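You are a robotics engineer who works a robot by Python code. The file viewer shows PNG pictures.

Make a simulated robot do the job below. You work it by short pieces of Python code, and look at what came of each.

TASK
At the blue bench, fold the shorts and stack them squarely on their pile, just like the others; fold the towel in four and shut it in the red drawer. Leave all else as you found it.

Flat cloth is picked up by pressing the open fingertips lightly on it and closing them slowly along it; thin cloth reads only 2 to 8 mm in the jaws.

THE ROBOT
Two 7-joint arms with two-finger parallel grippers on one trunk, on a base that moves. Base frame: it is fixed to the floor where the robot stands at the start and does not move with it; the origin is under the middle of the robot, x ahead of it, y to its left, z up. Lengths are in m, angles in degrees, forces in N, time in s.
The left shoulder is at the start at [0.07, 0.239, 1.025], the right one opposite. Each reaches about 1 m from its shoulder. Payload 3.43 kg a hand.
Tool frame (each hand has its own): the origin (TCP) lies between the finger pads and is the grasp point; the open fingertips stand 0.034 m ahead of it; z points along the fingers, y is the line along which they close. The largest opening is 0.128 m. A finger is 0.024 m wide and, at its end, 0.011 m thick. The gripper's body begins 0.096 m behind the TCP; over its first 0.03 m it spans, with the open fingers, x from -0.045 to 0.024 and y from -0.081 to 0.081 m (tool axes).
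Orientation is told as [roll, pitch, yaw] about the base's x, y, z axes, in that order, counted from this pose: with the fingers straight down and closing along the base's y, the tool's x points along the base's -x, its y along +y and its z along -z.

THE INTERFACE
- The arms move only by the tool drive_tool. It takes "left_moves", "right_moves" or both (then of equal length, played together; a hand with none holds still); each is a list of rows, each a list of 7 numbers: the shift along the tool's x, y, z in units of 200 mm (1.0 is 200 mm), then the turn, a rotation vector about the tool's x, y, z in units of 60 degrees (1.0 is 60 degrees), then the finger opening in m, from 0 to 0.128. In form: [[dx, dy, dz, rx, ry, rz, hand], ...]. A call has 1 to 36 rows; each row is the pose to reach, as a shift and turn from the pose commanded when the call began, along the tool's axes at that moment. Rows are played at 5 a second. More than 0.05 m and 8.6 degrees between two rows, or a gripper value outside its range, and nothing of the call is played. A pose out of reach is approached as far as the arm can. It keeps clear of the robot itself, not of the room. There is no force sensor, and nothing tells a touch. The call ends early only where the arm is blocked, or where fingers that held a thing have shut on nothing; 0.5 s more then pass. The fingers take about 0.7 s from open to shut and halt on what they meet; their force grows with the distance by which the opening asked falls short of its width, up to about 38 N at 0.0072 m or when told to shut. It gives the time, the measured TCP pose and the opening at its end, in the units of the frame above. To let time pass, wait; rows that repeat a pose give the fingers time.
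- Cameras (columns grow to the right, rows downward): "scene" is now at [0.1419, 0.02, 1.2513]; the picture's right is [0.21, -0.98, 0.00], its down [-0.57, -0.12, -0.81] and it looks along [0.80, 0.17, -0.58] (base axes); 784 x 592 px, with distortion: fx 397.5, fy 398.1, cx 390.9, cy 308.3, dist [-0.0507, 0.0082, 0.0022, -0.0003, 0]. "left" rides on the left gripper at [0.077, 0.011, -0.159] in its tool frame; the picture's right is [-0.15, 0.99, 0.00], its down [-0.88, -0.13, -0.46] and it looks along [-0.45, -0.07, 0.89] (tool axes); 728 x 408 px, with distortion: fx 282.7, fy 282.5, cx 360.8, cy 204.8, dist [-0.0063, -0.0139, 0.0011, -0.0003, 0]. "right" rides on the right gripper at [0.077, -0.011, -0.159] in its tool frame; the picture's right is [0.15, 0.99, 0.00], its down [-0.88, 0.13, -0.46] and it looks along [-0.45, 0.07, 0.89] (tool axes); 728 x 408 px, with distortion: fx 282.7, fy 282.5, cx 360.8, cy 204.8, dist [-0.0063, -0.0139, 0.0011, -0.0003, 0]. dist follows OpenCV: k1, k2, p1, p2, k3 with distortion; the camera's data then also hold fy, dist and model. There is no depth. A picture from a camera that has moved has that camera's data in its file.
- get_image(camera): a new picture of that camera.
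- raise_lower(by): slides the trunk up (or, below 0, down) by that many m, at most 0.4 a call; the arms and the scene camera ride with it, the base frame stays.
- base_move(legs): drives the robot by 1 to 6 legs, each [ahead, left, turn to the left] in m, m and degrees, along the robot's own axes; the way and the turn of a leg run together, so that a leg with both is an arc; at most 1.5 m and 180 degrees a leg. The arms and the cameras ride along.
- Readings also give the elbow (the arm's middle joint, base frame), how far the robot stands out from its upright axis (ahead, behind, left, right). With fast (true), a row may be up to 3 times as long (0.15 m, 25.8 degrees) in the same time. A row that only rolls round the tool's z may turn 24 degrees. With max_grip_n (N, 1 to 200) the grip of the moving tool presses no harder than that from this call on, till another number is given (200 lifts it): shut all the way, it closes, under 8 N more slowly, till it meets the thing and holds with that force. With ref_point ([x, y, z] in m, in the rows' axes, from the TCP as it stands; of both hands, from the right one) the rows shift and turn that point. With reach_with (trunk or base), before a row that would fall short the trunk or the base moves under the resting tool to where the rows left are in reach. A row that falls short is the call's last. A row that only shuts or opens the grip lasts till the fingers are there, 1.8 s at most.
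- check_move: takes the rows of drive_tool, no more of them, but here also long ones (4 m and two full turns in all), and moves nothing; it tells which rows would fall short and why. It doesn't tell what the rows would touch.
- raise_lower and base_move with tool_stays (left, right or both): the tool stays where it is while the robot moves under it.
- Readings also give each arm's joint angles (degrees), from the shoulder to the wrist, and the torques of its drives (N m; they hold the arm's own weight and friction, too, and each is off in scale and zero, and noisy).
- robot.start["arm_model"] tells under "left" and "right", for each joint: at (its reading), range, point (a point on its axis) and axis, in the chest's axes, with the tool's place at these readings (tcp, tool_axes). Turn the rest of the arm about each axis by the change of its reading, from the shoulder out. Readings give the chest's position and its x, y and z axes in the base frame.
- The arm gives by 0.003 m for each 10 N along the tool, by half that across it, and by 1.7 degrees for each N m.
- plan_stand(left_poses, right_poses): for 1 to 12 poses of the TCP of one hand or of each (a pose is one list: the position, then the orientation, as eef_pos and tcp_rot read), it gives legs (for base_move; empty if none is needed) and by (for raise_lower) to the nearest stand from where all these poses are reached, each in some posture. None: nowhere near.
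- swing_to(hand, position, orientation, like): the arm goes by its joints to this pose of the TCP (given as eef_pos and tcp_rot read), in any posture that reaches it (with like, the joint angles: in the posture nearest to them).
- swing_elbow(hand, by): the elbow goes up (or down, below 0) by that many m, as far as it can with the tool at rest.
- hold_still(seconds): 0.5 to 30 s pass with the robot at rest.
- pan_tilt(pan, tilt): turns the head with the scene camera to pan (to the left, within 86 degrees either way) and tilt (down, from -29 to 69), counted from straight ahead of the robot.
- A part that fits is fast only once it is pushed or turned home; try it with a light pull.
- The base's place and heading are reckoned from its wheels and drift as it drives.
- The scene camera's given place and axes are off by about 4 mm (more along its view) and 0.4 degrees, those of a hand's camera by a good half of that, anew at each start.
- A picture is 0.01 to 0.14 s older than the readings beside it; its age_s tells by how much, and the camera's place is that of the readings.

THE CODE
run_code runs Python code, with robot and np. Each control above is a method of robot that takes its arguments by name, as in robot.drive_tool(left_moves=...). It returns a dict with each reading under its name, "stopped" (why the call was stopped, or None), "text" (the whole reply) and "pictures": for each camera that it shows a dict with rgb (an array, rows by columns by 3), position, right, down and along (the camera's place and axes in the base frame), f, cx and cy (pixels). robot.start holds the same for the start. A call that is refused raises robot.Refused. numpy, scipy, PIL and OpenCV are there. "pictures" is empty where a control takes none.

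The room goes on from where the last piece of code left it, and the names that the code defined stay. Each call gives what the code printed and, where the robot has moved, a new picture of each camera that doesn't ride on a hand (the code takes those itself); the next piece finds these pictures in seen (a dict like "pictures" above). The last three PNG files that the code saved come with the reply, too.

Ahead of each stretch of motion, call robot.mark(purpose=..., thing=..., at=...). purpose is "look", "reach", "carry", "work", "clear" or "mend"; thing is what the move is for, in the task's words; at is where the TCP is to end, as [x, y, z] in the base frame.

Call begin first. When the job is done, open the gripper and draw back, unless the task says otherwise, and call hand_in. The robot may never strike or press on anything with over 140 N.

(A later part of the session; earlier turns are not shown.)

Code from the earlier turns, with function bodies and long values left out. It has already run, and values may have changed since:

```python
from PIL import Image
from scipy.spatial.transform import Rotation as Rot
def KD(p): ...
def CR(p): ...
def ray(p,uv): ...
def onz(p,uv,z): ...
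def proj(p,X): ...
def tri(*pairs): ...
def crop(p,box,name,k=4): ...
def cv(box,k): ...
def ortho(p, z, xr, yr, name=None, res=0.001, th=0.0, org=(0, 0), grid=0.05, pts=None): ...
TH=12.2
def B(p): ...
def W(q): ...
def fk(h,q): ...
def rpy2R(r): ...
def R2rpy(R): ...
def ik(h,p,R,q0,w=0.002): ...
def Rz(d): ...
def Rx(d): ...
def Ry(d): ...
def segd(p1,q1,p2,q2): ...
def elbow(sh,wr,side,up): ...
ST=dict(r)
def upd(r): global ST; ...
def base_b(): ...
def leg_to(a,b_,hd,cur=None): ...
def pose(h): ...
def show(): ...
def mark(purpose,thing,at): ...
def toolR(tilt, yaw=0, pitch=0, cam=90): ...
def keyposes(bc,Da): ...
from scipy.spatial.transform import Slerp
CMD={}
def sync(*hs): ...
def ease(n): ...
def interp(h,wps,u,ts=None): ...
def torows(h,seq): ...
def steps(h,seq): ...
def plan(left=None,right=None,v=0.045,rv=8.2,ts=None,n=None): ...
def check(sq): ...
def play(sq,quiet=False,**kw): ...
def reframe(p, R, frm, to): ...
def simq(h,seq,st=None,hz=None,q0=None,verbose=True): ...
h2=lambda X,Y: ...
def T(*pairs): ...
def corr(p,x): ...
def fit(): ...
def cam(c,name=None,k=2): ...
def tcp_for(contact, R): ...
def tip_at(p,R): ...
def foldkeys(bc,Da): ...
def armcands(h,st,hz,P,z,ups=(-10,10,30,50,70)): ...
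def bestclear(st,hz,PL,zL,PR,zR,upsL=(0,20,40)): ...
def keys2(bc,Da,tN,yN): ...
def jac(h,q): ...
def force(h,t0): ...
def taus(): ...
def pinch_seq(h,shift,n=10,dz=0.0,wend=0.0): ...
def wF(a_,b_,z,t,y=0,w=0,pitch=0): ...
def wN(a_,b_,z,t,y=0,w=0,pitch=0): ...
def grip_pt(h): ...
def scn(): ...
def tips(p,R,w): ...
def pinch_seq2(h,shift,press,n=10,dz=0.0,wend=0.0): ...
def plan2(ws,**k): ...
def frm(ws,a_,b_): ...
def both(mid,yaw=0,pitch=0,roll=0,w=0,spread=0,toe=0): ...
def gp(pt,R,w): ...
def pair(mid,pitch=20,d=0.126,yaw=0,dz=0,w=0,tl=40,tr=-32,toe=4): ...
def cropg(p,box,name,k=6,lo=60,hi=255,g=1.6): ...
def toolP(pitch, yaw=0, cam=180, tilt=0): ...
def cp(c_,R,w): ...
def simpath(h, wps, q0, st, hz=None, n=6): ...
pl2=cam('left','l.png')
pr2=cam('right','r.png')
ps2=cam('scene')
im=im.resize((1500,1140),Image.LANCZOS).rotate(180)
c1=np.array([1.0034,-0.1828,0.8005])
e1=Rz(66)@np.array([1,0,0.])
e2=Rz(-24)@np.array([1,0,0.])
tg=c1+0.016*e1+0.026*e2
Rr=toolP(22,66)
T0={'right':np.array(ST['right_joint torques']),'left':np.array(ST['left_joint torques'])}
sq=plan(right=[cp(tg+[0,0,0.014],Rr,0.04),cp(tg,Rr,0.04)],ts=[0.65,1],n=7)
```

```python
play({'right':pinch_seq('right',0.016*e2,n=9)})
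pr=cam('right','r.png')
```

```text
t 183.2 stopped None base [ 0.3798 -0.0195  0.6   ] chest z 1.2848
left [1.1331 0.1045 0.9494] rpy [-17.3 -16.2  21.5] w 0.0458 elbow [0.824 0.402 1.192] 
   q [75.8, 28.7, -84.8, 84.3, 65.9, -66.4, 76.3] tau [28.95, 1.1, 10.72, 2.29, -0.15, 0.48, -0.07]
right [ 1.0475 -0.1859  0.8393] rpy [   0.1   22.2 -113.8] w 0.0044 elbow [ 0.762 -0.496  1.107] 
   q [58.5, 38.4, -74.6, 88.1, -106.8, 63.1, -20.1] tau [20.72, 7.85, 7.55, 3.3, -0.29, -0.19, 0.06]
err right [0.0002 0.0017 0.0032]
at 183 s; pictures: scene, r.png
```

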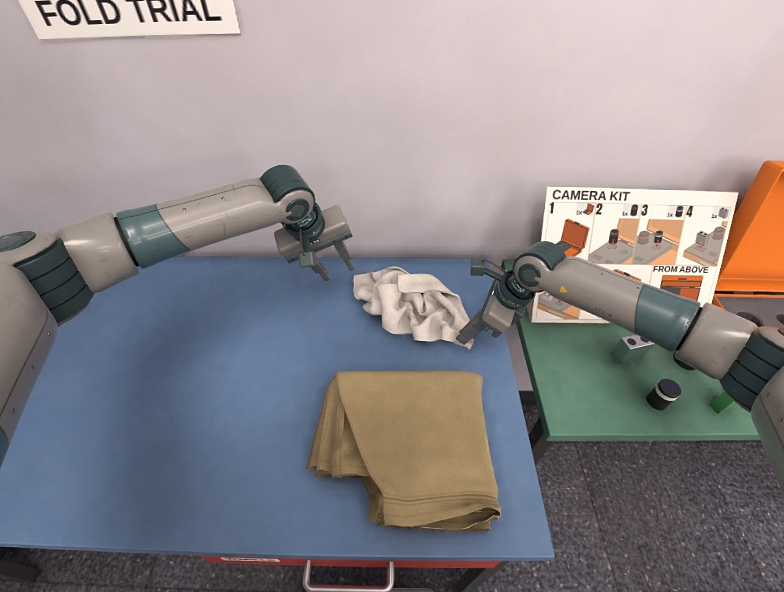

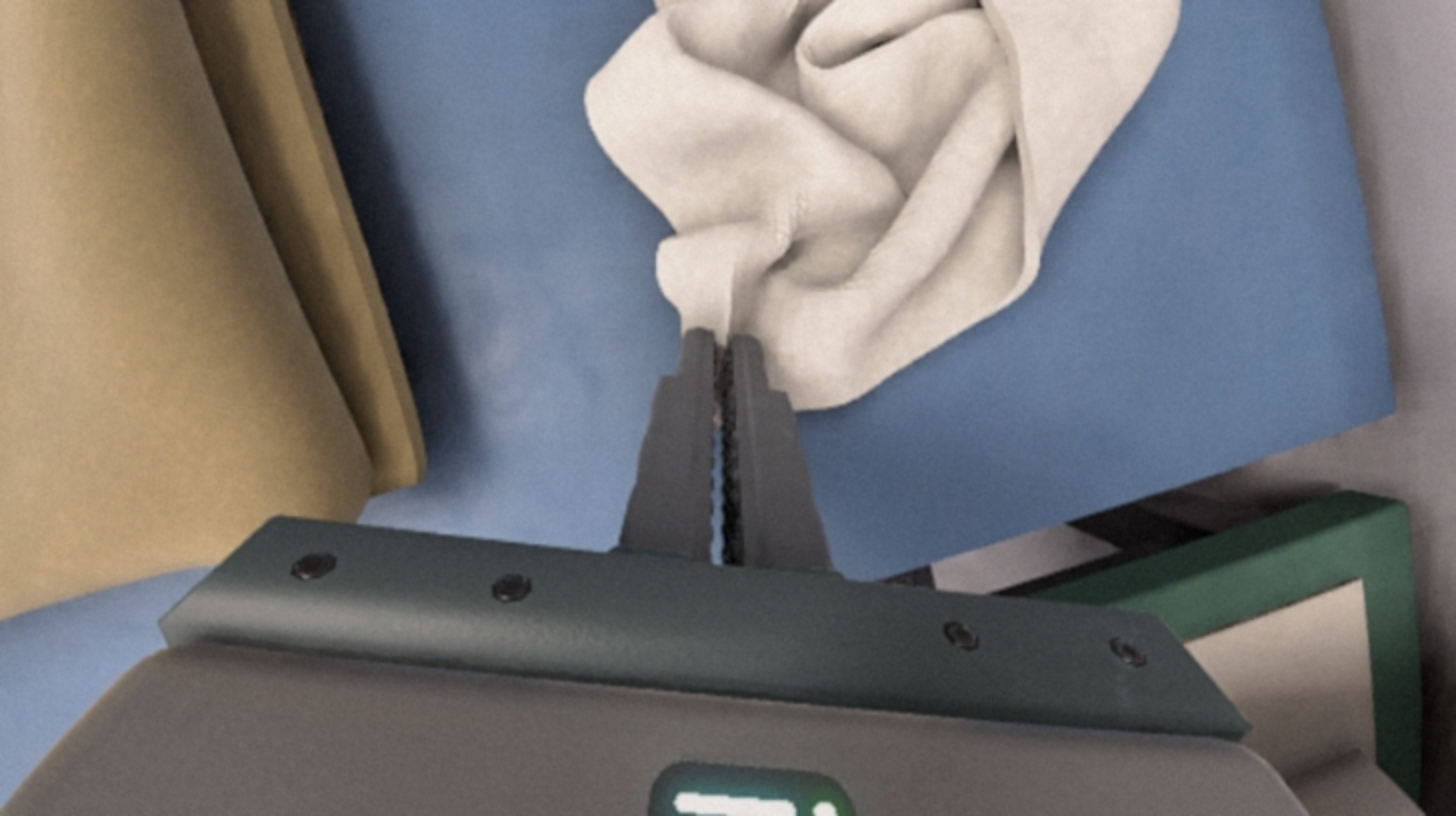

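```python
wr=[gp([1.06,-0.15,0.90],toolP(24,70),0),gp([1.08,-0.03,1.12],toolR(-25,0,20,cam=-90),0),gp([1.05,0.14,1.29],toolR(-28,0,38,cam=-90),0),gp([0.97,0.22,1.33],toolR(-28,0,42,cam=-90),0)]
wl=[gp([1.10,0.17,0.94],Slerp([0,1],Rot.from_matrix([CMD['left'][1],toolR(65,20,0,cam=90)]))(0.2).as_matrix(),0.05),gp([1.02,0.33,0.98],Slerp([0,1],Rot.from_matrix([CMD['left'][1],toolR(65,20,0,cam=90)]))(0.6).as_matrix(),0.055),gp([0.95,0.42,1.0],Slerp([0,1],Rot.from_matrix([CMD['left'][1],toolR(65,20,0,cam=90)]))(0.9).as_matrix(),0.06),gp([0.93,0.44,1.0],toolR(65,20,0,cam=90),0.06)]
sq=plan(left=wl,right=wr,ts=[0.2,0.52,0.83,1],v=0.042)
check(sq)
o=simq('right',sq['right']);o=simq('left',sq['left'])
```

```text
24 rows: every row is in reach
2 [  60.   38.  -74.   87. -104.   65.  -22.] 0.0 [ 0.77 -0.49  1.12]
5 [  65.   37.  -72.   90. -101.   70.  -22.] 0.0 [ 0.78 -0.49  1.15]
8 [  73.   34.  -71.   95. -102.   73.  -24.] 0.0 [ 0.81 -0.47  1.19]
11 [  81.   28.  -70.   96. -102.   76.  -27.] 0.0 [ 0.84 -0.43  1.24]
14 [  89.   21.  -69.   96. -106.   78.  -22.] 0.0 [ 0.86 -0.38  1.29]
17 [  95.   12.  -69.   95. -112.   79.  -15.] 0.0 [ 0.87 -0.31  1.34]
20 [ 100.    4.  -69.   96. -116.   82.   -8.] 0.0 [ 0.87 -0.25  1.37]
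23 [ 103.   -1.  -69.   98. -117.   85.   -2.] 0.0 [ 0.86 -0.22  1.39]
2 [ 74.  32. -82.  85.  71. -66.  77.] 0.0 [0.81 0.42 1.19]
5 [ 72.  41. -77.  88.  82. -65.  80.] 0.0 [0.77 0.48 1.19]
8 [ 68.  52. -71.  88.  98. -65.  80.] 0.0 [0.71 0.54 1.19]
11 [ 63.  61. -66.  85. 114. -66.  80.] 0.0 [0.65 0.58 1.19]
14 [ 57.  68. -63.  83. 127. -66.  80.] 0.0 [0.6  0.61 1.2 ]
17 [ 51.  74. -62.  82. 141. -66.  81.] 0.0 [0.56 0.62 1.21]
20 [ 46.  78. -62.  81. 151. -65.  81.] 0.0 [0.54 0.63 1.21]
23 [ 44.  79. -62.  81. 155. -64.  81.] 0.0 [0.53 0.63 1.22]
at 183 s; pictures: scene
```

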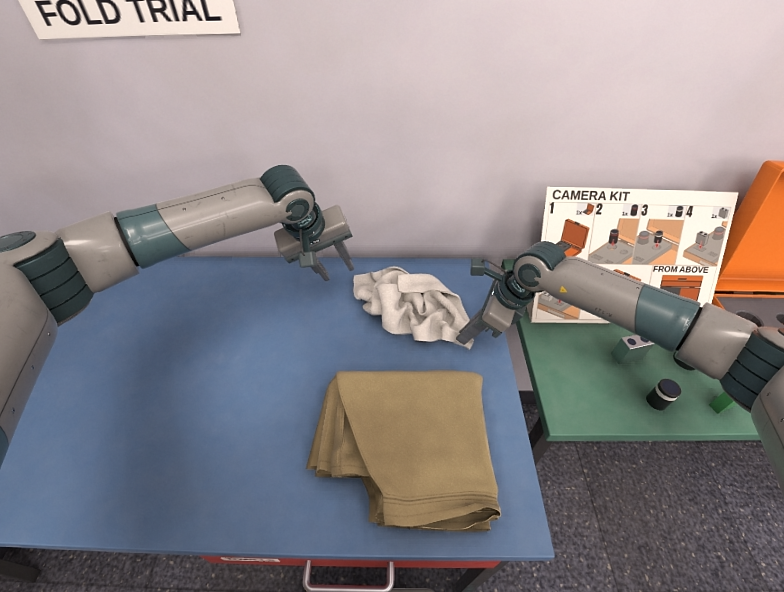

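```python
Rw=toolR(55,20,0,cam=90);S=lambda t:Slerp([0,1],Rot.from_matrix([CMD['left'][1],Rw]))(t).as_matrix()
wl=[gp([1.10,0.17,0.94],S(0.2),0.05),gp([1.02,0.32,0.97],S(0.6),0.055),gp([0.95,0.40,0.99],S(0.9),0.06),gp([0.93,0.42,1.0],Rw,0.06)]
sq=plan(left=wl,right=wr,ts=[0.2,0.52,0.83,1],v=0.04)
mark('carry','towel',wr[-1][0])
play(sq)
ps=cam('scene','s.png');pl=cam('left','l.png');pr=cam('right','r.png')
```

```text
t 189.6 stopped None base [ 0.3798 -0.0195  0.6   ] chest z 1.2848
left [0.9227 0.4411 1.016 ] rpy [ -0.1  55.1 109.9] w 0.0577 elbow [0.524 0.64  1.234] 
   q [50.2, 80.9, -63.8, 91.4, 140.5, -58.6, 95.5] tau [14.37, 15.73, 10.5, 2.29, 0.67, 0.22, -0.01]
right [0.9534 0.2068 1.3479] rpy [ 45.5  20.3 -70.6] w 0.0041 elbow [ 0.866 -0.222  1.395] 
   q [103.3, -0.2, -69.2, 99.9, -117.1, 85.6, -0.3] tau [23.7, 5.46, 10.98, -0.22, -0.62, -0.84, 0.03]
err left [ 0.0006 -0.0005 -0.0001]
err right [-0.     -0.0001 -0.0005]
at 193 s; pictures: scene, s.png, l.png, r.png
```

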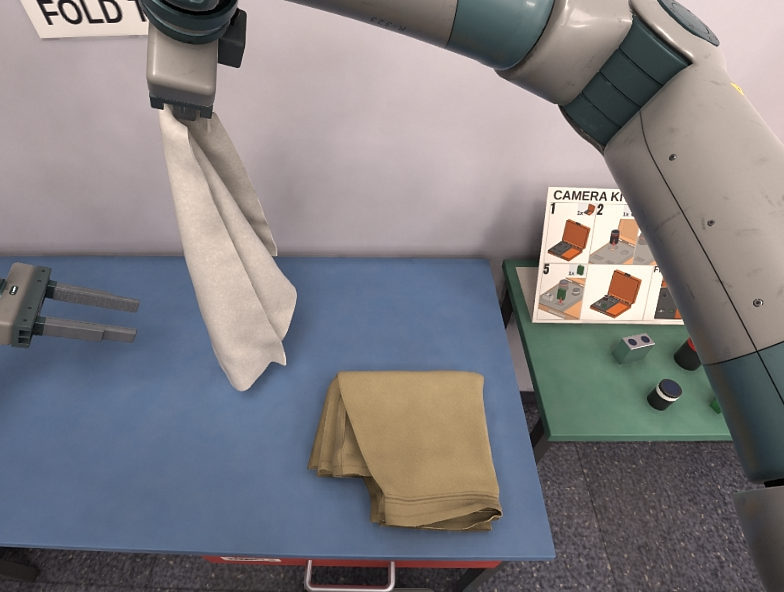

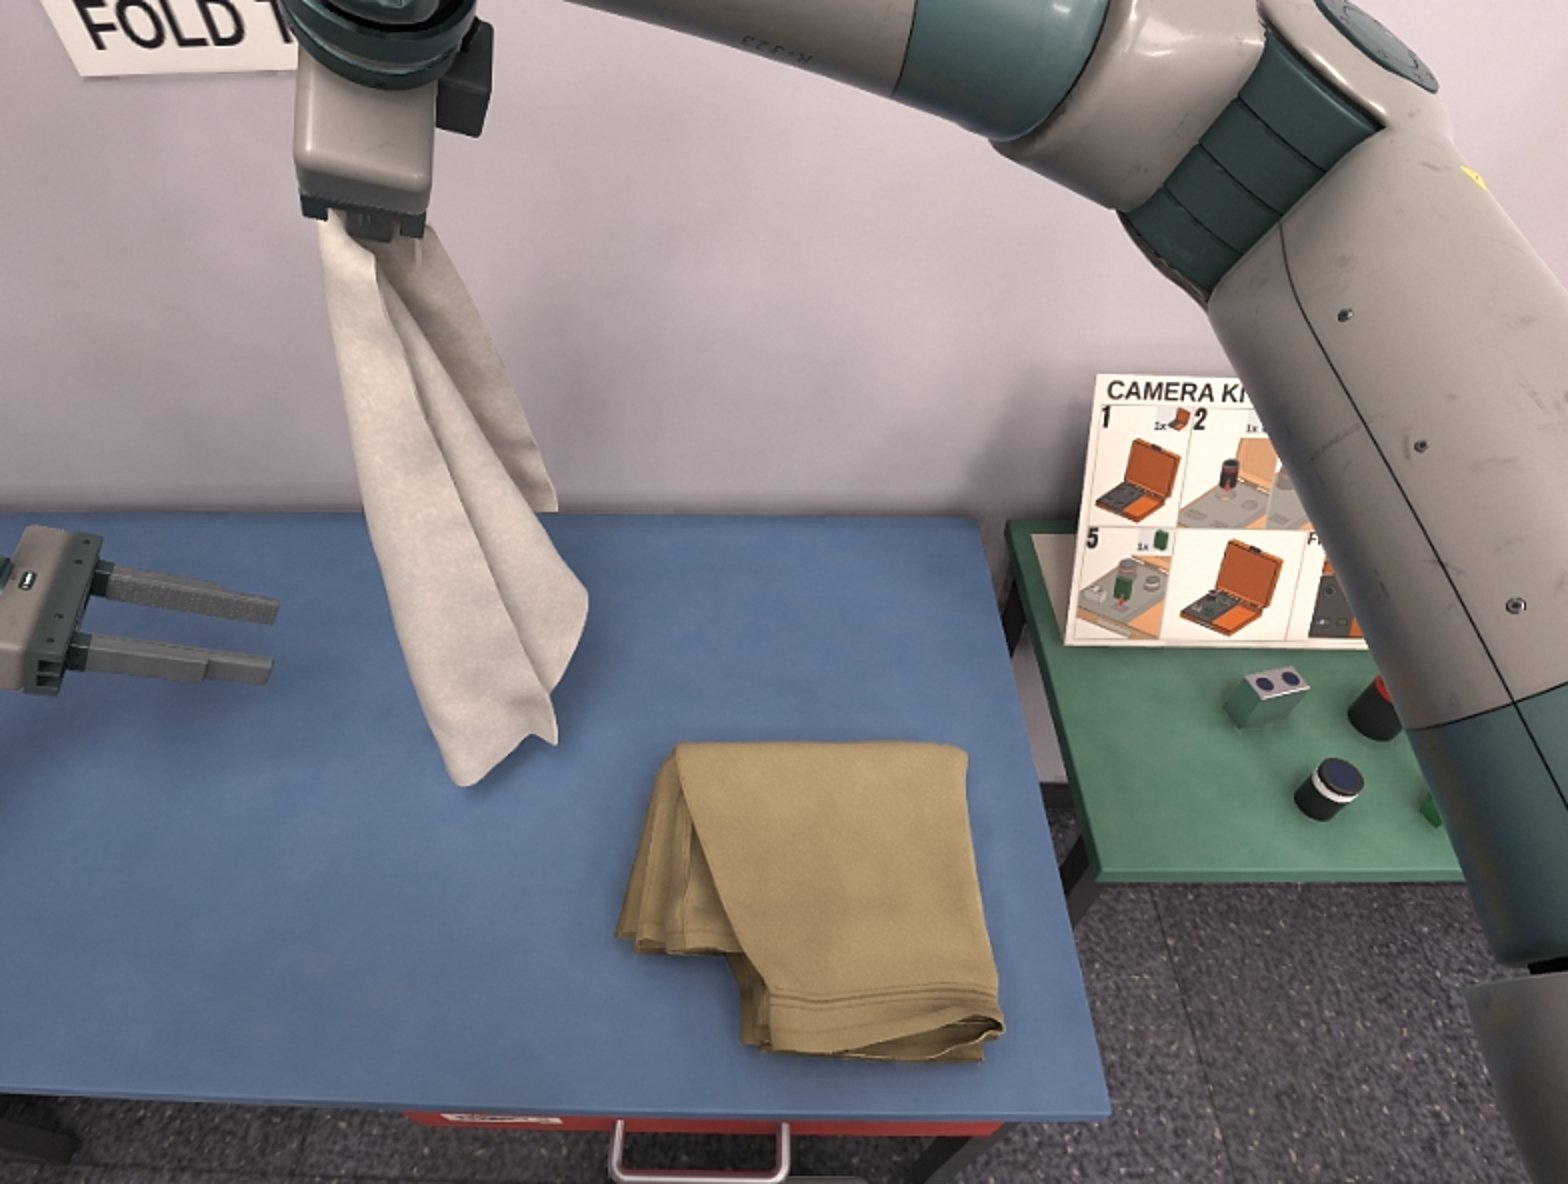

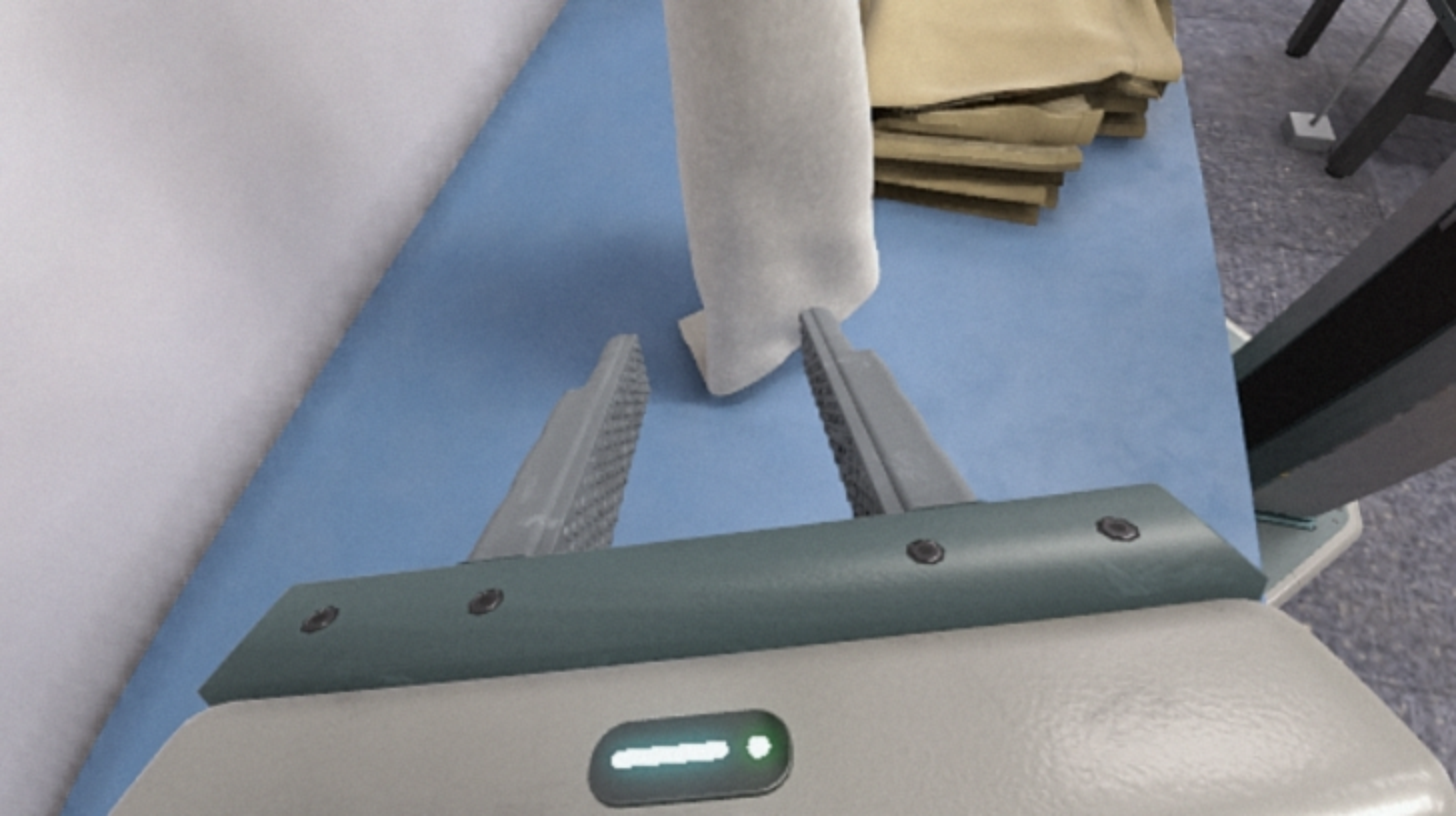

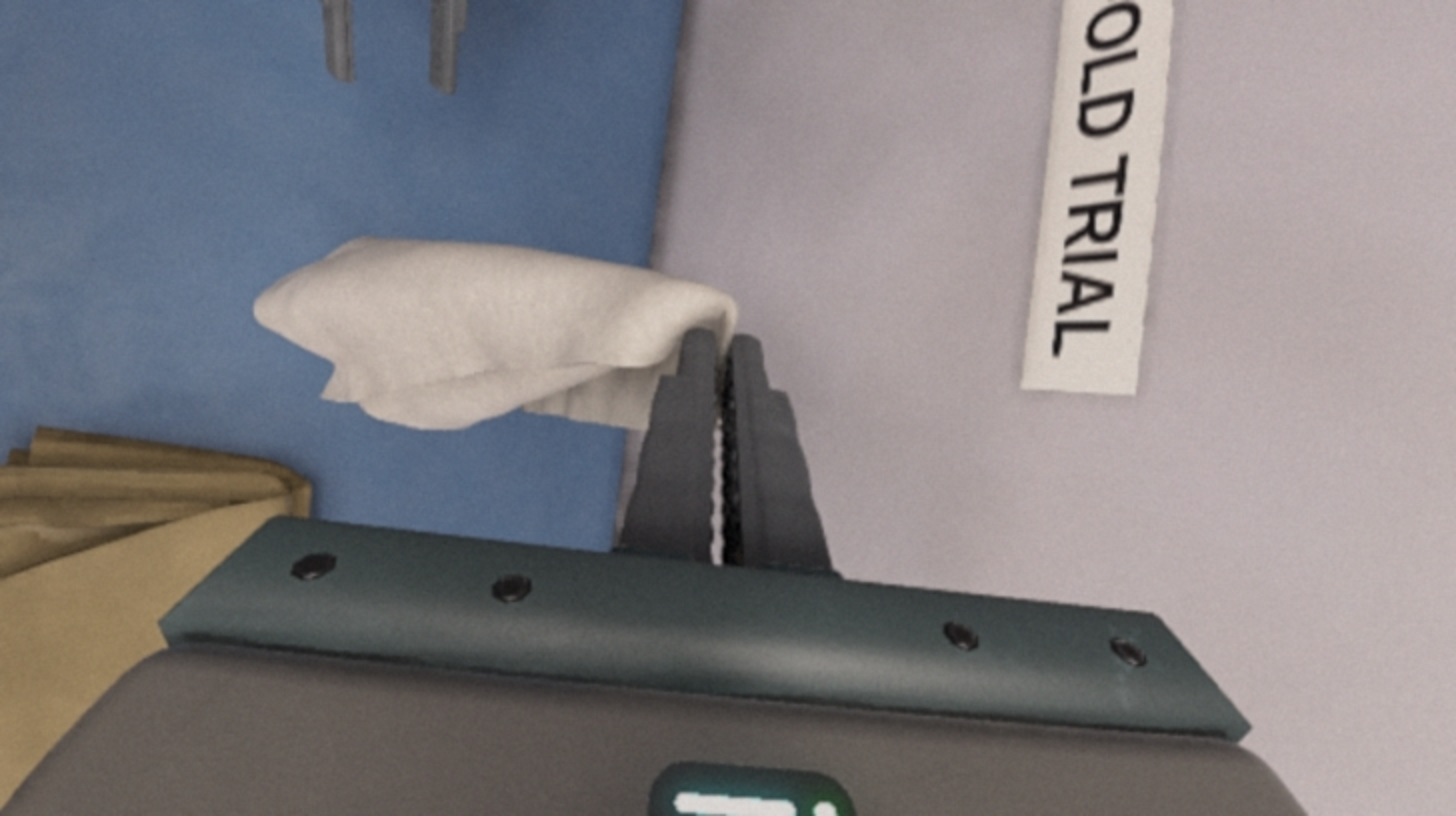

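```python
print('A',T((ps,h2(465,785)),(pr,h2(255,310))),T((ps,h2(465,785)),(pl,h2(877,285))))
print('B',T((ps,h2(555,744)),(pr,h2(322,397))))
print('c3',T((ps,h2(556,510)),(pr,h2(524,409))))
print('D',T((ps,h2(588,600)),(pr,h2(450,429))))
for uv in [(720,394),(679,322),(706,308)]:
    X=onz(pl,h2(*uv),0.803);print(uv,B(X).round(3),np.array(proj(ps,X))*2,np.array(proj(pr,X))*2)
crop(ps,(160,200,330,410),'a.png',6)
crop(pl,(320,80,460,220),'b.png',8)
crop(pr,(110,100,390,230),'c.png',5)
```

```text
A (array([0.8753, 0.2505, 0.8812]), [0.0154, 0.0154]) (array([0.8789, 0.2675, 0.8675]), [0.0052, 0.0052])
B (array([0.9317, 0.1852, 0.8654]), [0.0158, 0.0158])
c3 (array([1.0455, 0.1864, 1.0439]), [0.0015, 0.0015])
D (array([1.0182, 0.1632, 0.9619]), [0.0032, 0.0032])
(720, 394) [0.982 0.332 0.803] [[451.3826 723.6304]] [[376.6754 243.7681]]
(679, 322) [1.033 0.273 0.803] [[517.308  686.0337]] [[421.0949 310.9754]]
(706, 308) [1.015 0.255 0.803] [[529.4329 699.7326]] [[400.6508 323.4433]]
at 193 s; pictures: a.png, b.png, c.png
```

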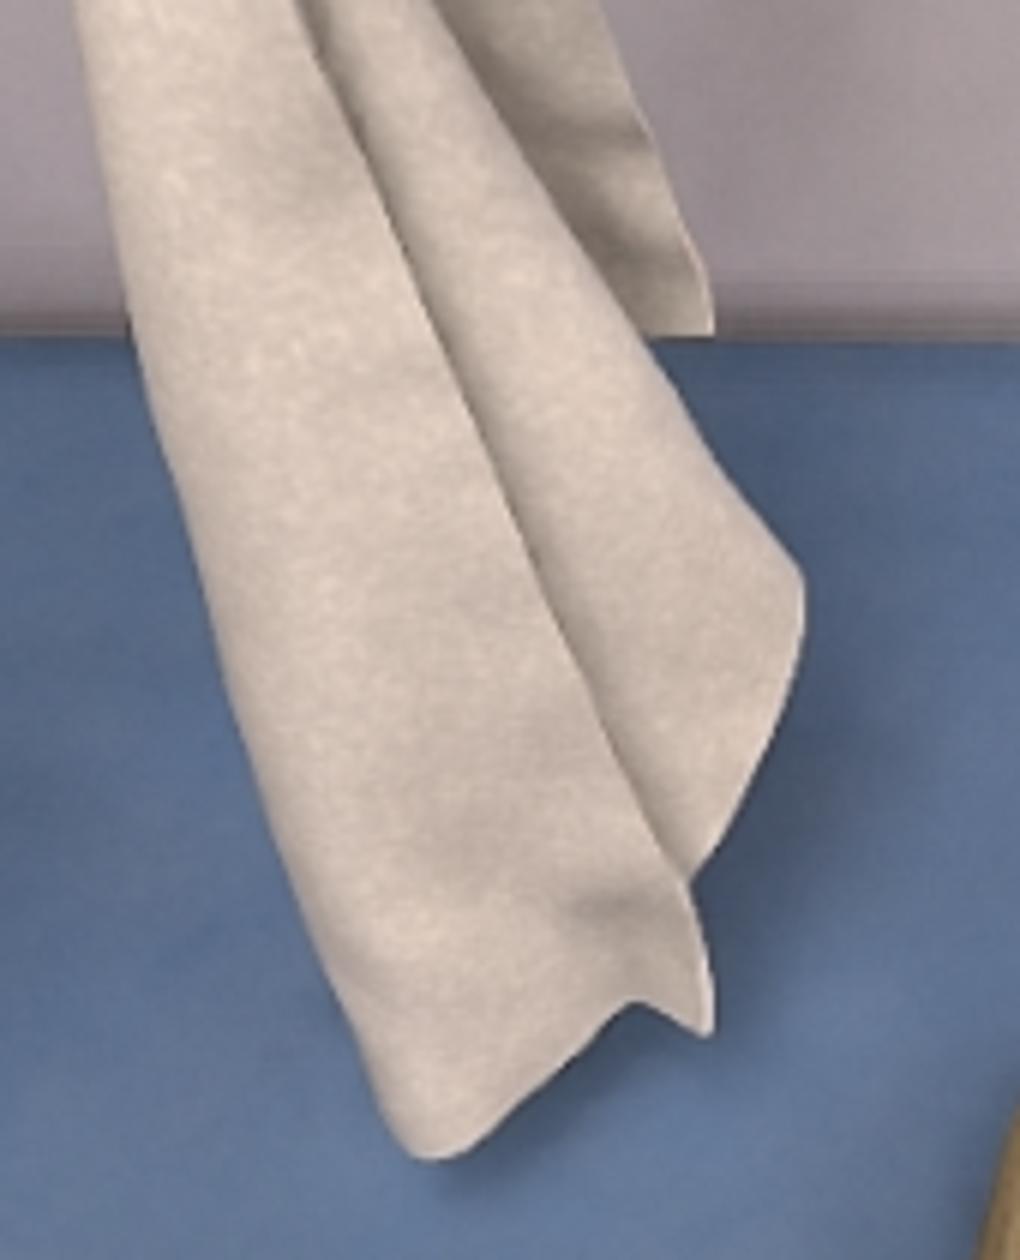

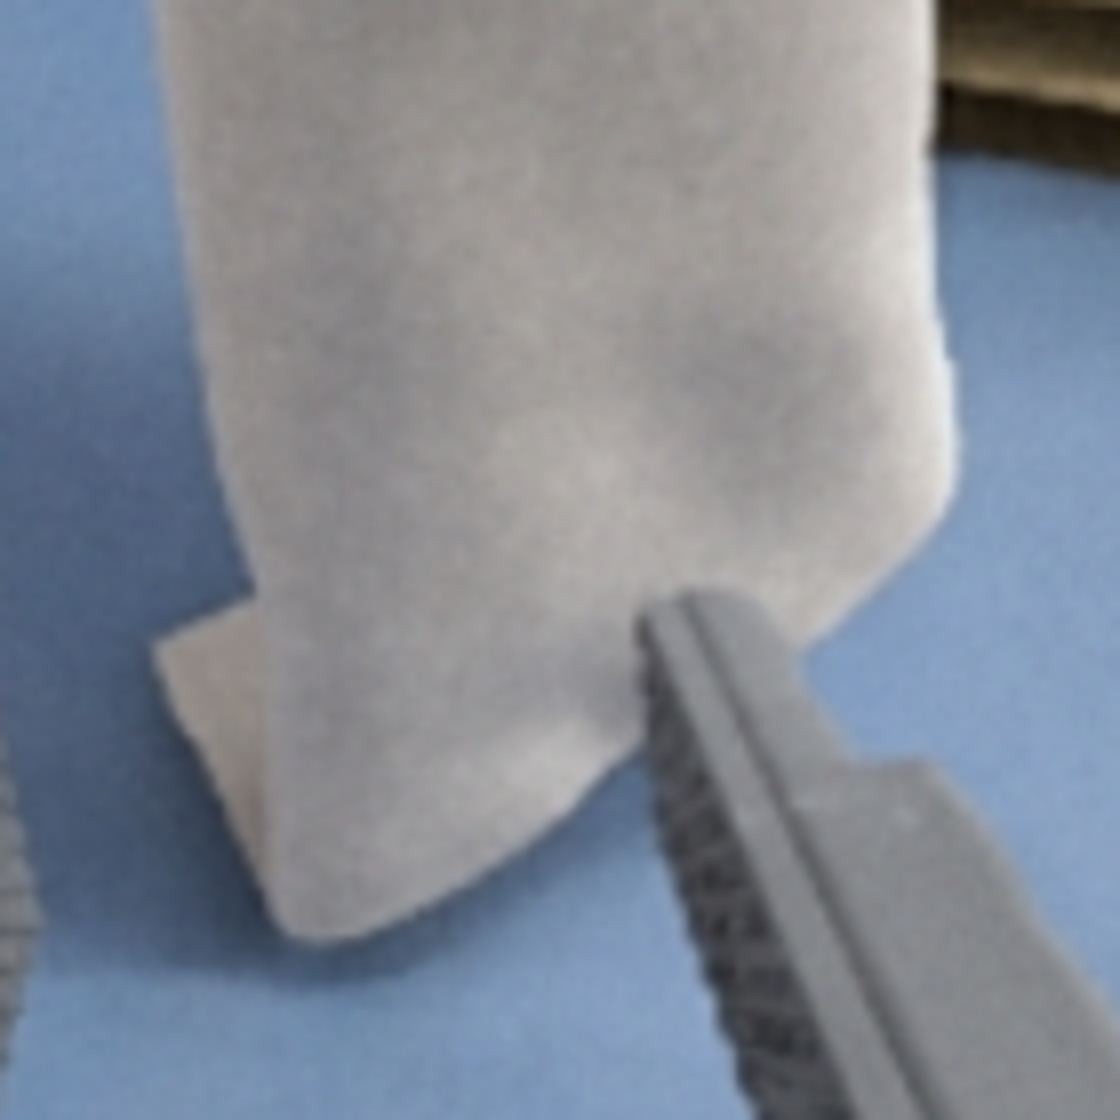

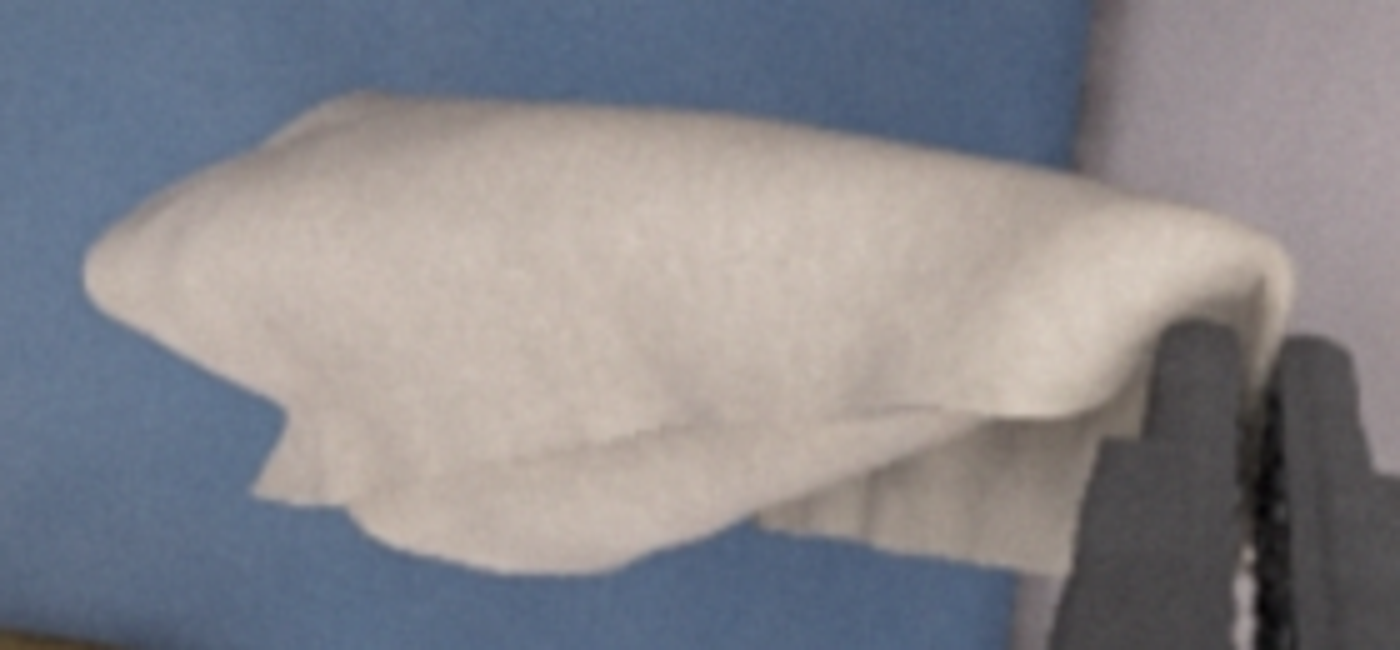

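```python
ps=cam('scene');pl=cam('left');pr=cam('right')
crop(ps,(140,80,330,410),'a.png',4)
crop(pl,(300,0,480,220),'b.png',5)
crop(pr,(110,100,390,230),'c.png',5)
```

```text
at 194 s; pictures: a.png, b.png, c.png
```

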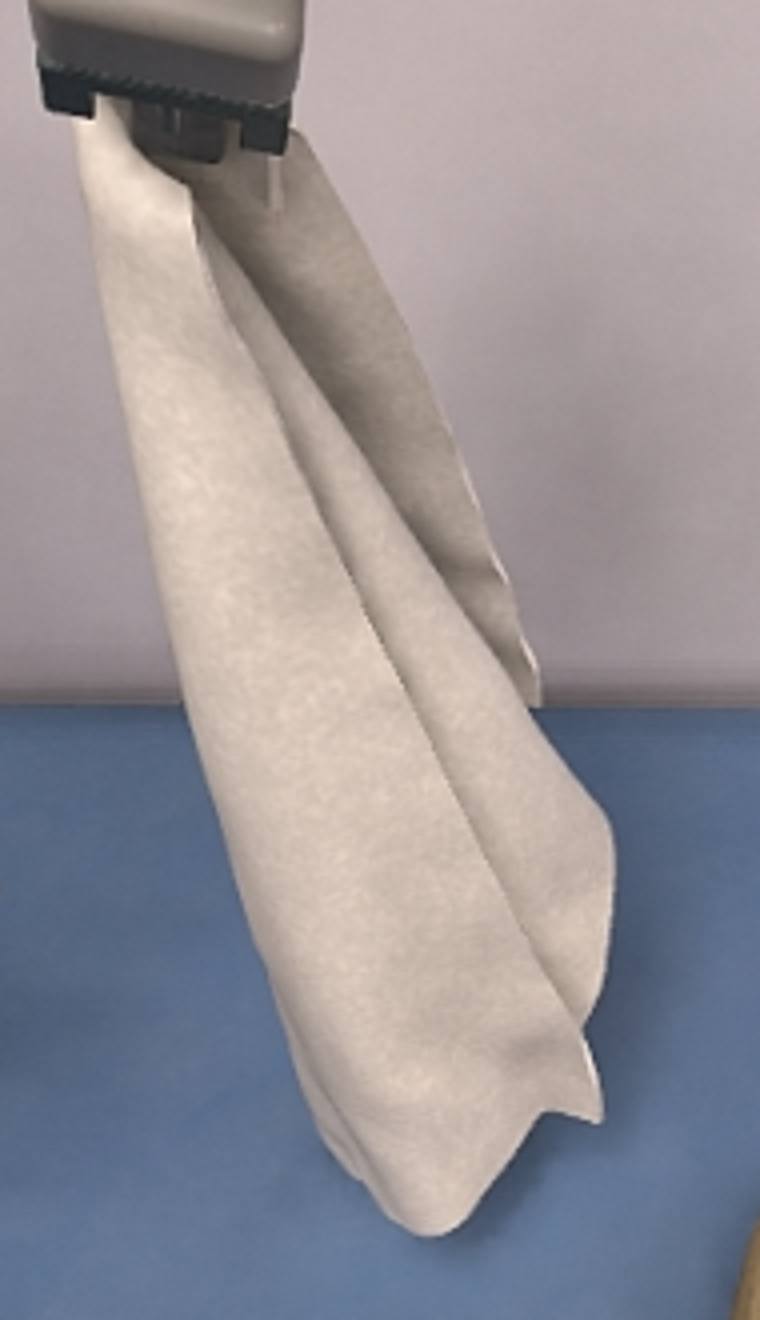

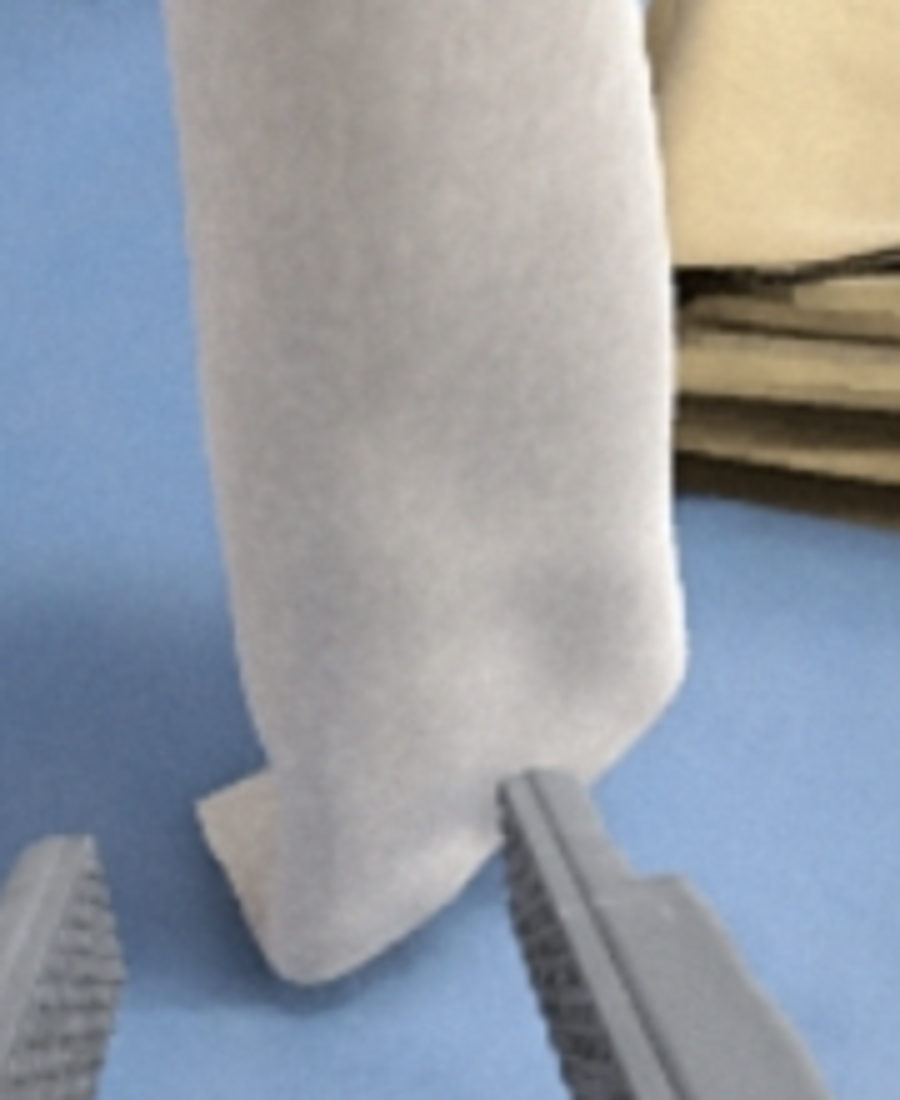

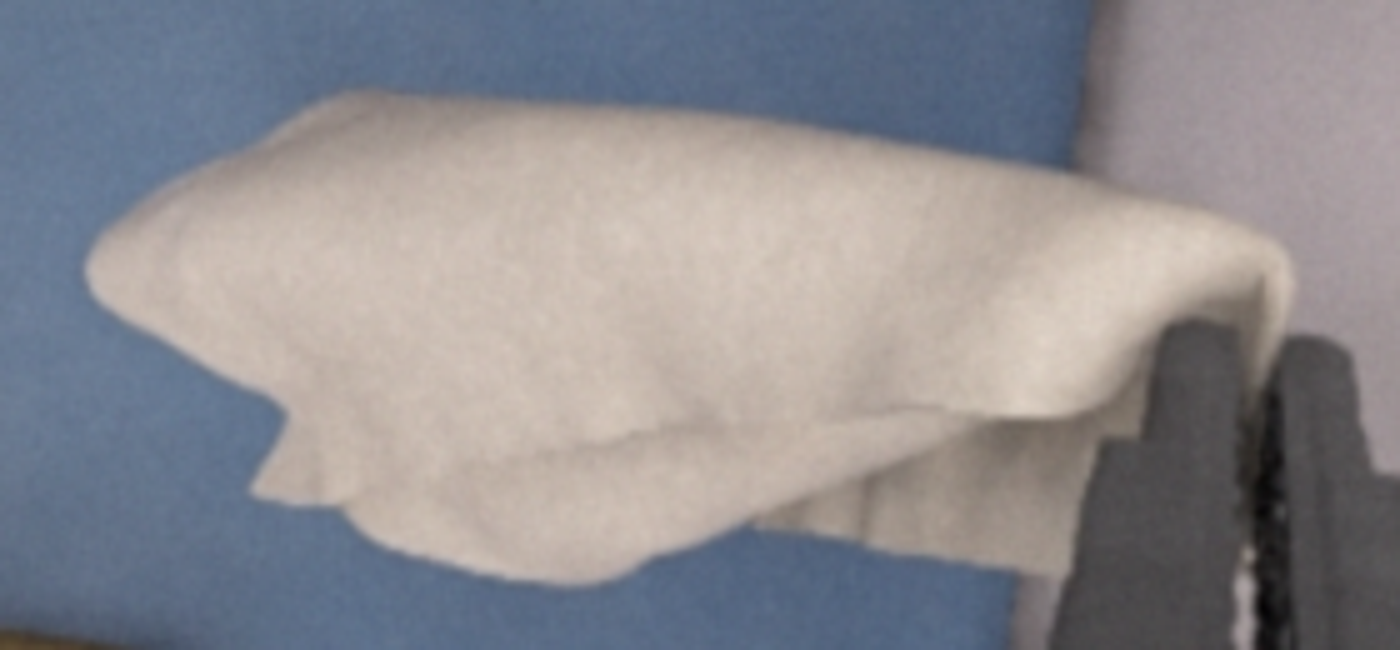

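```python
S_=cv((140,80),4);L_=cv((300,0),5);R_=cv((110,100),5)
print('c4',T((ps,S_(602,1122)),(pr,R_(250,491))))
print('notch',T((ps,S_(543,1112)),(pr,R_(287,410))))
print('A',T((ps,S_(430,1235)),(pr,R_(87,270)),(pl,L_(686,670))))
print('edge',T((ps,S_(583,1035)),(pr,R_(345,508))))
print('D',T((ps,S_(613,840)),(pr,R_(590,584))))
print('c3',T((ps,S_(541,706)),(pr,R_(752,526))))
print('E',T((ps,S_(345,1172)),(pr,R_(360,92)),(pl,L_(305,985))))
print(grip_pt('right'))
```

```text
c4 (array([0.9388, 0.1736, 0.8767]), [0.0005, 0.0005])
notch (array([0.9468, 0.2038, 0.8729]), [0.0001, 0.0001])
A (array([0.8864, 0.2437, 0.8612]), [0.0023, 0.0023, 0.0009])
edge (array([0.9563, 0.1751, 0.9228]), [0.0019, 0.0019])
D (array([1.014 , 0.1605, 0.9909]), [0.0012, 0.0012])
c3 (array([1.0394, 0.1871, 1.0475]), [0.001, 0.001])
E (array([0.9732, 0.3324, 0.7929]), [0.0091, 0.0056, 0.011])
[0.97   0.2198 1.3295]
at 194 s; pictures: none, as the robot has not moved
```

```python
Rr2=toolP(42,12,tilt=-8)
print(Rr2[:,2])
def toolH(head,down,cam=180):
    # fingers point toward heading 'head', 'down' degrees below level; closing axis level; camera on top
    return toolP(90-down,head,cam)
Rl2=toolH(-25,22)
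print(Rl2[:,0],Rl2[:,2],CMD['left'][1][:,0])
wr=[gp([1.0,0.225,1.39],Slerp([0,1],Rot.from_matrix([CMD['right'][1],Rr2]))(0.3).as_matrix(),0),gp([1.04,0.22,1.41],Rr2,0)]
wl=[gp([0.89,0.40,0.99],Slerp([0,1],Rot.from_matrix([CMD['left'][1],Rl2]))(0.35).as_matrix(),0.06),gp([0.87,0.32,0.99],Rl2,0.06)]
sq=plan(left=wl,right=wr,ts=[0.35,1],rv=6)
check(sq)
o=simq('right',sq['right']);o=simq('left',sq['left'])
q=simpath('left',[wl[-1],gp([1.01,0.23,0.975],toolH(-5,15),0)],o[-1][0],base_b())
```

```text
[ 0.6192  0.2739 -0.7359]
[ 0.3395 -0.1583  0.9272] [ 0.8403 -0.3918 -0.3746] [ 0.1962 -0.539   0.8192]
18 rows: every row is in reach
2 [ 104.   -2.  -68.   94. -117.   86.    3.] 0.0 [ 0.86 -0.21  1.4 ]
5 [ 106.   -5.  -65.   87. -117.   89.   12.] 0.0 [ 0.85 -0.19  1.42]
8 [ 107.   -7.  -63.   82. -118.   92.   25.] 0.0 [ 0.85 -0.18  1.42]
11 [ 107.   -9.  -61.   77. -119.   94.   39.] 0.0 [ 0.84 -0.16  1.42]
14 [ 107.  -11.  -59.   71. -121.   97.   53.] 0.0 [ 0.84 -0.14  1.42]
17 [ 107.  -13.  -58.   68. -121.   98.   60.] 0.0 [ 0.84 -0.14  1.42]
2 [ 47.  84. -65.  95. 144. -51.  94.] 0.0 [0.5  0.64 1.25]
5 [ 42.  90. -68. 106. 153. -35.  89.] 0.0 [0.47 0.65 1.27]
8 [ 59.  93. -91. 115. 162. -19.  83.] 0.0002 [0.44 0.65 1.28]
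11 [  97.   96. -130.  125.  162.   -4.   84.] 0.0001 [0.42 0.65 1.26]
14 [ 106.   94. -145.  133.  143.   16.  104.] 0.0 [0.43 0.65 1.26]
17 [ 101.   90. -145.  137.  140.   29.  109.] 0.0 [0.47 0.65 1.26]
  left 1 [0.98 0.23 0.98] [  83.   50. -130.  129.  155.   78.  118.] maxerr 0.0 elbow [0.73 0.53 1.23] max b 0.64
at 194 s; pictures: scene
```

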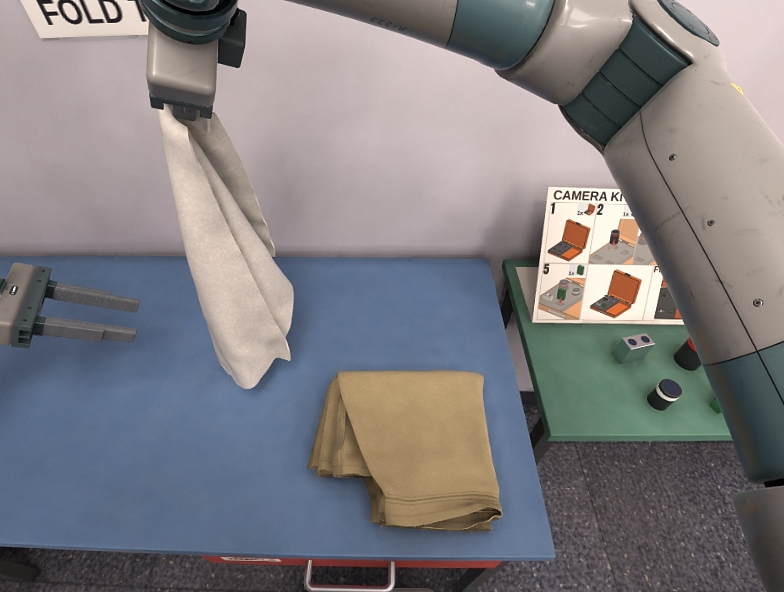

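```python
Rr2=toolP(30,-22,tilt=-30)
print(Rr2[:,2],Rr2[:,1],Rr2[:,0])
Rl2=toolH(-55,30)
wr=[gp([0.99,0.22,1.39],Slerp([0,1],Rot.from_matrix([CMD['right'][1],Rr2]))(0.25).as_matrix(),0),gp([1.02,0.20,1.41],Rr2,0)]
wl=[gp([0.925,0.41,1.0],Slerp([0,1],Rot.from_matrix([CMD['left'][1],Rl2]))(0.25).as_matrix(),0.06),gp([0.915,0.365,1.0],Rl2,0.06)]
sq=plan(left=wl,right=wr,ts=[0.25,1],rv=6.5)
check(sq)
o=simq('right',sq['right']);o=simq('left',sq['left'])
for hd,dn in((-50,25),(-45,30),(-60,20)):
  q=simpath('left',[wl[-1],gp([1.01,0.23,0.975],toolH(hd,dn),0)],o[-1][0],base_b())
```

```text
[ 0.5888  0.3014 -0.75  ] [-0.0926 -0.8966 -0.433 ] [ 0.803  -0.3244  0.5   ]
21 rows: every row is in reach
2 [ 104.   -2.  -67.   95. -117.   87.    5.] 0.0 [ 0.86 -0.21  1.4 ]
5 [ 106.   -4.  -64.   89. -117.   90.   19.] 0.0 [ 0.85 -0.19  1.42]
8 [ 105.   -6.  -61.   85. -119.   93.   35.] 0.0 [ 0.85 -0.18  1.41]
11 [ 105.   -8.  -59.   82. -120.   97.   50.] 0.0 [ 0.85 -0.17  1.41]
14 [ 104.   -9.  -56.   78. -121.  100.   66.] 0.0 [ 0.85 -0.16  1.41]
17 [ 104.  -11.  -53.   76. -123.  103.   81.] 0.0 [ 0.85 -0.15  1.4 ]
20 [ 103.  -11.  -52.   75. -123.  104.   89.] 0.0 [ 0.85 -0.15  1.4 ]
2 [ 49.  81. -64.  91. 141. -57.  95.] 0.0 [0.52 0.64 1.23]
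5 [ 48.  82. -64.  94. 143. -53.  96.] 0.0 [0.51 0.64 1.24]
8 [ 47.  84. -65.  98. 144. -48.  97.] 0.0 [0.5  0.64 1.24]
11 [ 46.  85. -65. 101. 145. -43.  97.] 0.0 [0.5  0.64 1.25]
14 [ 45.  86. -66. 104. 146. -38.  98.] 0.0 [0.49 0.65 1.25]
17 [ 44.  87. -67. 108. 146. -33.  99.] 0.0 [0.49 0.65 1.26]
20 [ 44.  87. -67. 110. 146. -30. 100.] 0.0 [0.48 0.65 1.26]
  left 1 [0.99 0.25 0.99] [ 62.  69. -88. 110. 113.  -9. 137.] maxerr 0.0 elbow [0.6  0.61 1.2 ] max b 0.64
  left 1 [0.99 0.25 0.99] [ 27.  60. -38. 114.  72. -35. 170.] maxerr 0.0002 elbow [0.57 0.58 1.09] max b 0.64
  left 1 [1.   0.25 0.98] [ 46.  65. -67. 101. 142. -26. 100.] maxerr 0.0 elbow [0.6  0.6  1.15] max b 0.64
at 194 s; pictures: scene
```

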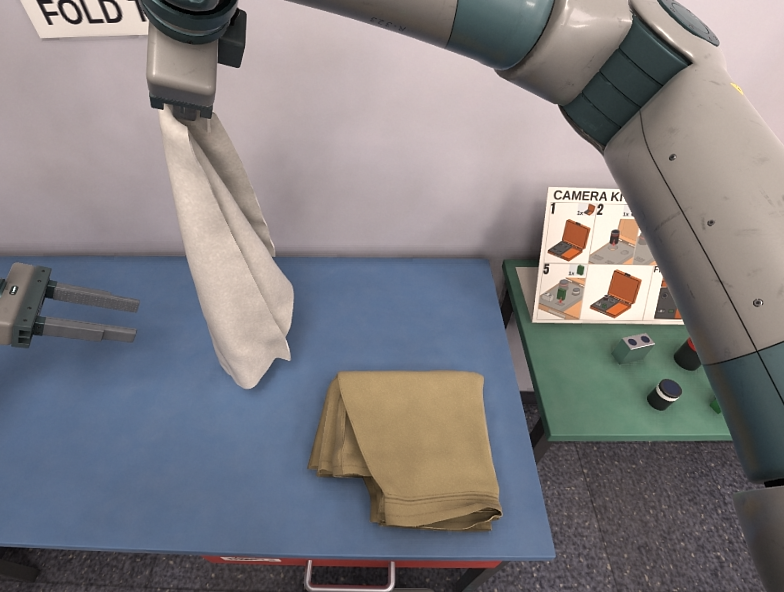

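```python
Rr2=toolP(19,-40,tilt=-38)
print(Rr2[:,2])
wr=[gp([0.995,0.215,1.39],Slerp([0,1],Rot.from_matrix([CMD['right'][1],Rr2]))(0.2).as_matrix(),0),gp([1.03,0.19,1.41],Rr2,0)]
sq=plan(right=wr,ts=[0.2,1],rv=7.5)
o=simq('right',sq['right'])
mark('work','towel',wr[-1][0])
if max(x[1] for x in o)<0.002: play(sq)
```

```text
[ 0.5923  0.3067 -0.7451]
2 [ 104.   -2.  -67.   94. -117.   87.    6.] 0.0 [ 0.86 -0.21  1.4 ]
5 [ 105.   -4.  -63.   88. -118.   90.   23.] 0.0 [ 0.85 -0.2   1.41]
8 [ 104.   -5.  -60.   85. -120.   94.   41.] 0.0 [ 0.85 -0.19  1.41]
11 [ 103.   -7.  -57.   82. -122.   97.   60.] 0.0 [ 0.85 -0.17  1.4 ]
14 [ 102.   -9.  -54.   79. -124.  101.   78.] 0.0 [ 0.85 -0.16  1.4 ]
17 [ 101.  -11.  -50.   76. -126.  104.   97.] 0.0 [ 0.85 -0.15  1.39]
20 [ 101.  -12.  -48.   75. -127.  106.  106.] 0.0 [ 0.85 -0.15  1.38]
t 198.6 stopped None base [ 0.3798 -0.0195  0.6   ] chest z 1.2847
left [0.9227 0.4411 1.0159] rpy [ -0.1  55.1 109.9] w 0.0577 elbow [0.524 0.64  1.234] 
   q [50.2, 80.9, -63.8, 91.4, 140.5, -58.6, 95.5] tau [13.25, 16.44, 10.75, 2.57, 0.79, 0.2, 0.0]
right [1.0139 0.1811 1.431 ] rpy [-38.   18.9 140.1] w 0.0039 elbow [ 0.851 -0.178  1.423] 
   q [106.7, -6.5, -57.6, 77.4, -116.3, 99.3, 111.9] tau [25.49, 5.76, 9.16, 1.31, -0.51, -0.89, 0.2]
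err right [ 0.0005 -0.0003  0.0001]
at 199 s; pictures: scene
```

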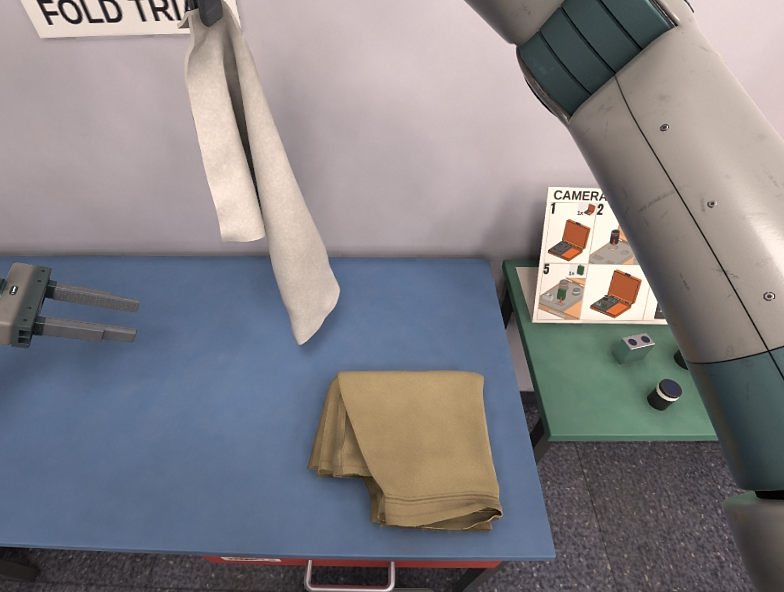

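```python
import time
time.sleep(2)
ps=cam('scene');pl=cam('left','l.png');pr=cam('right','r.png')
crop(ps,(160,0,370,360),'a.png',4)
```

```text
at 203 s; pictures: l.png, r.png, a.png
```

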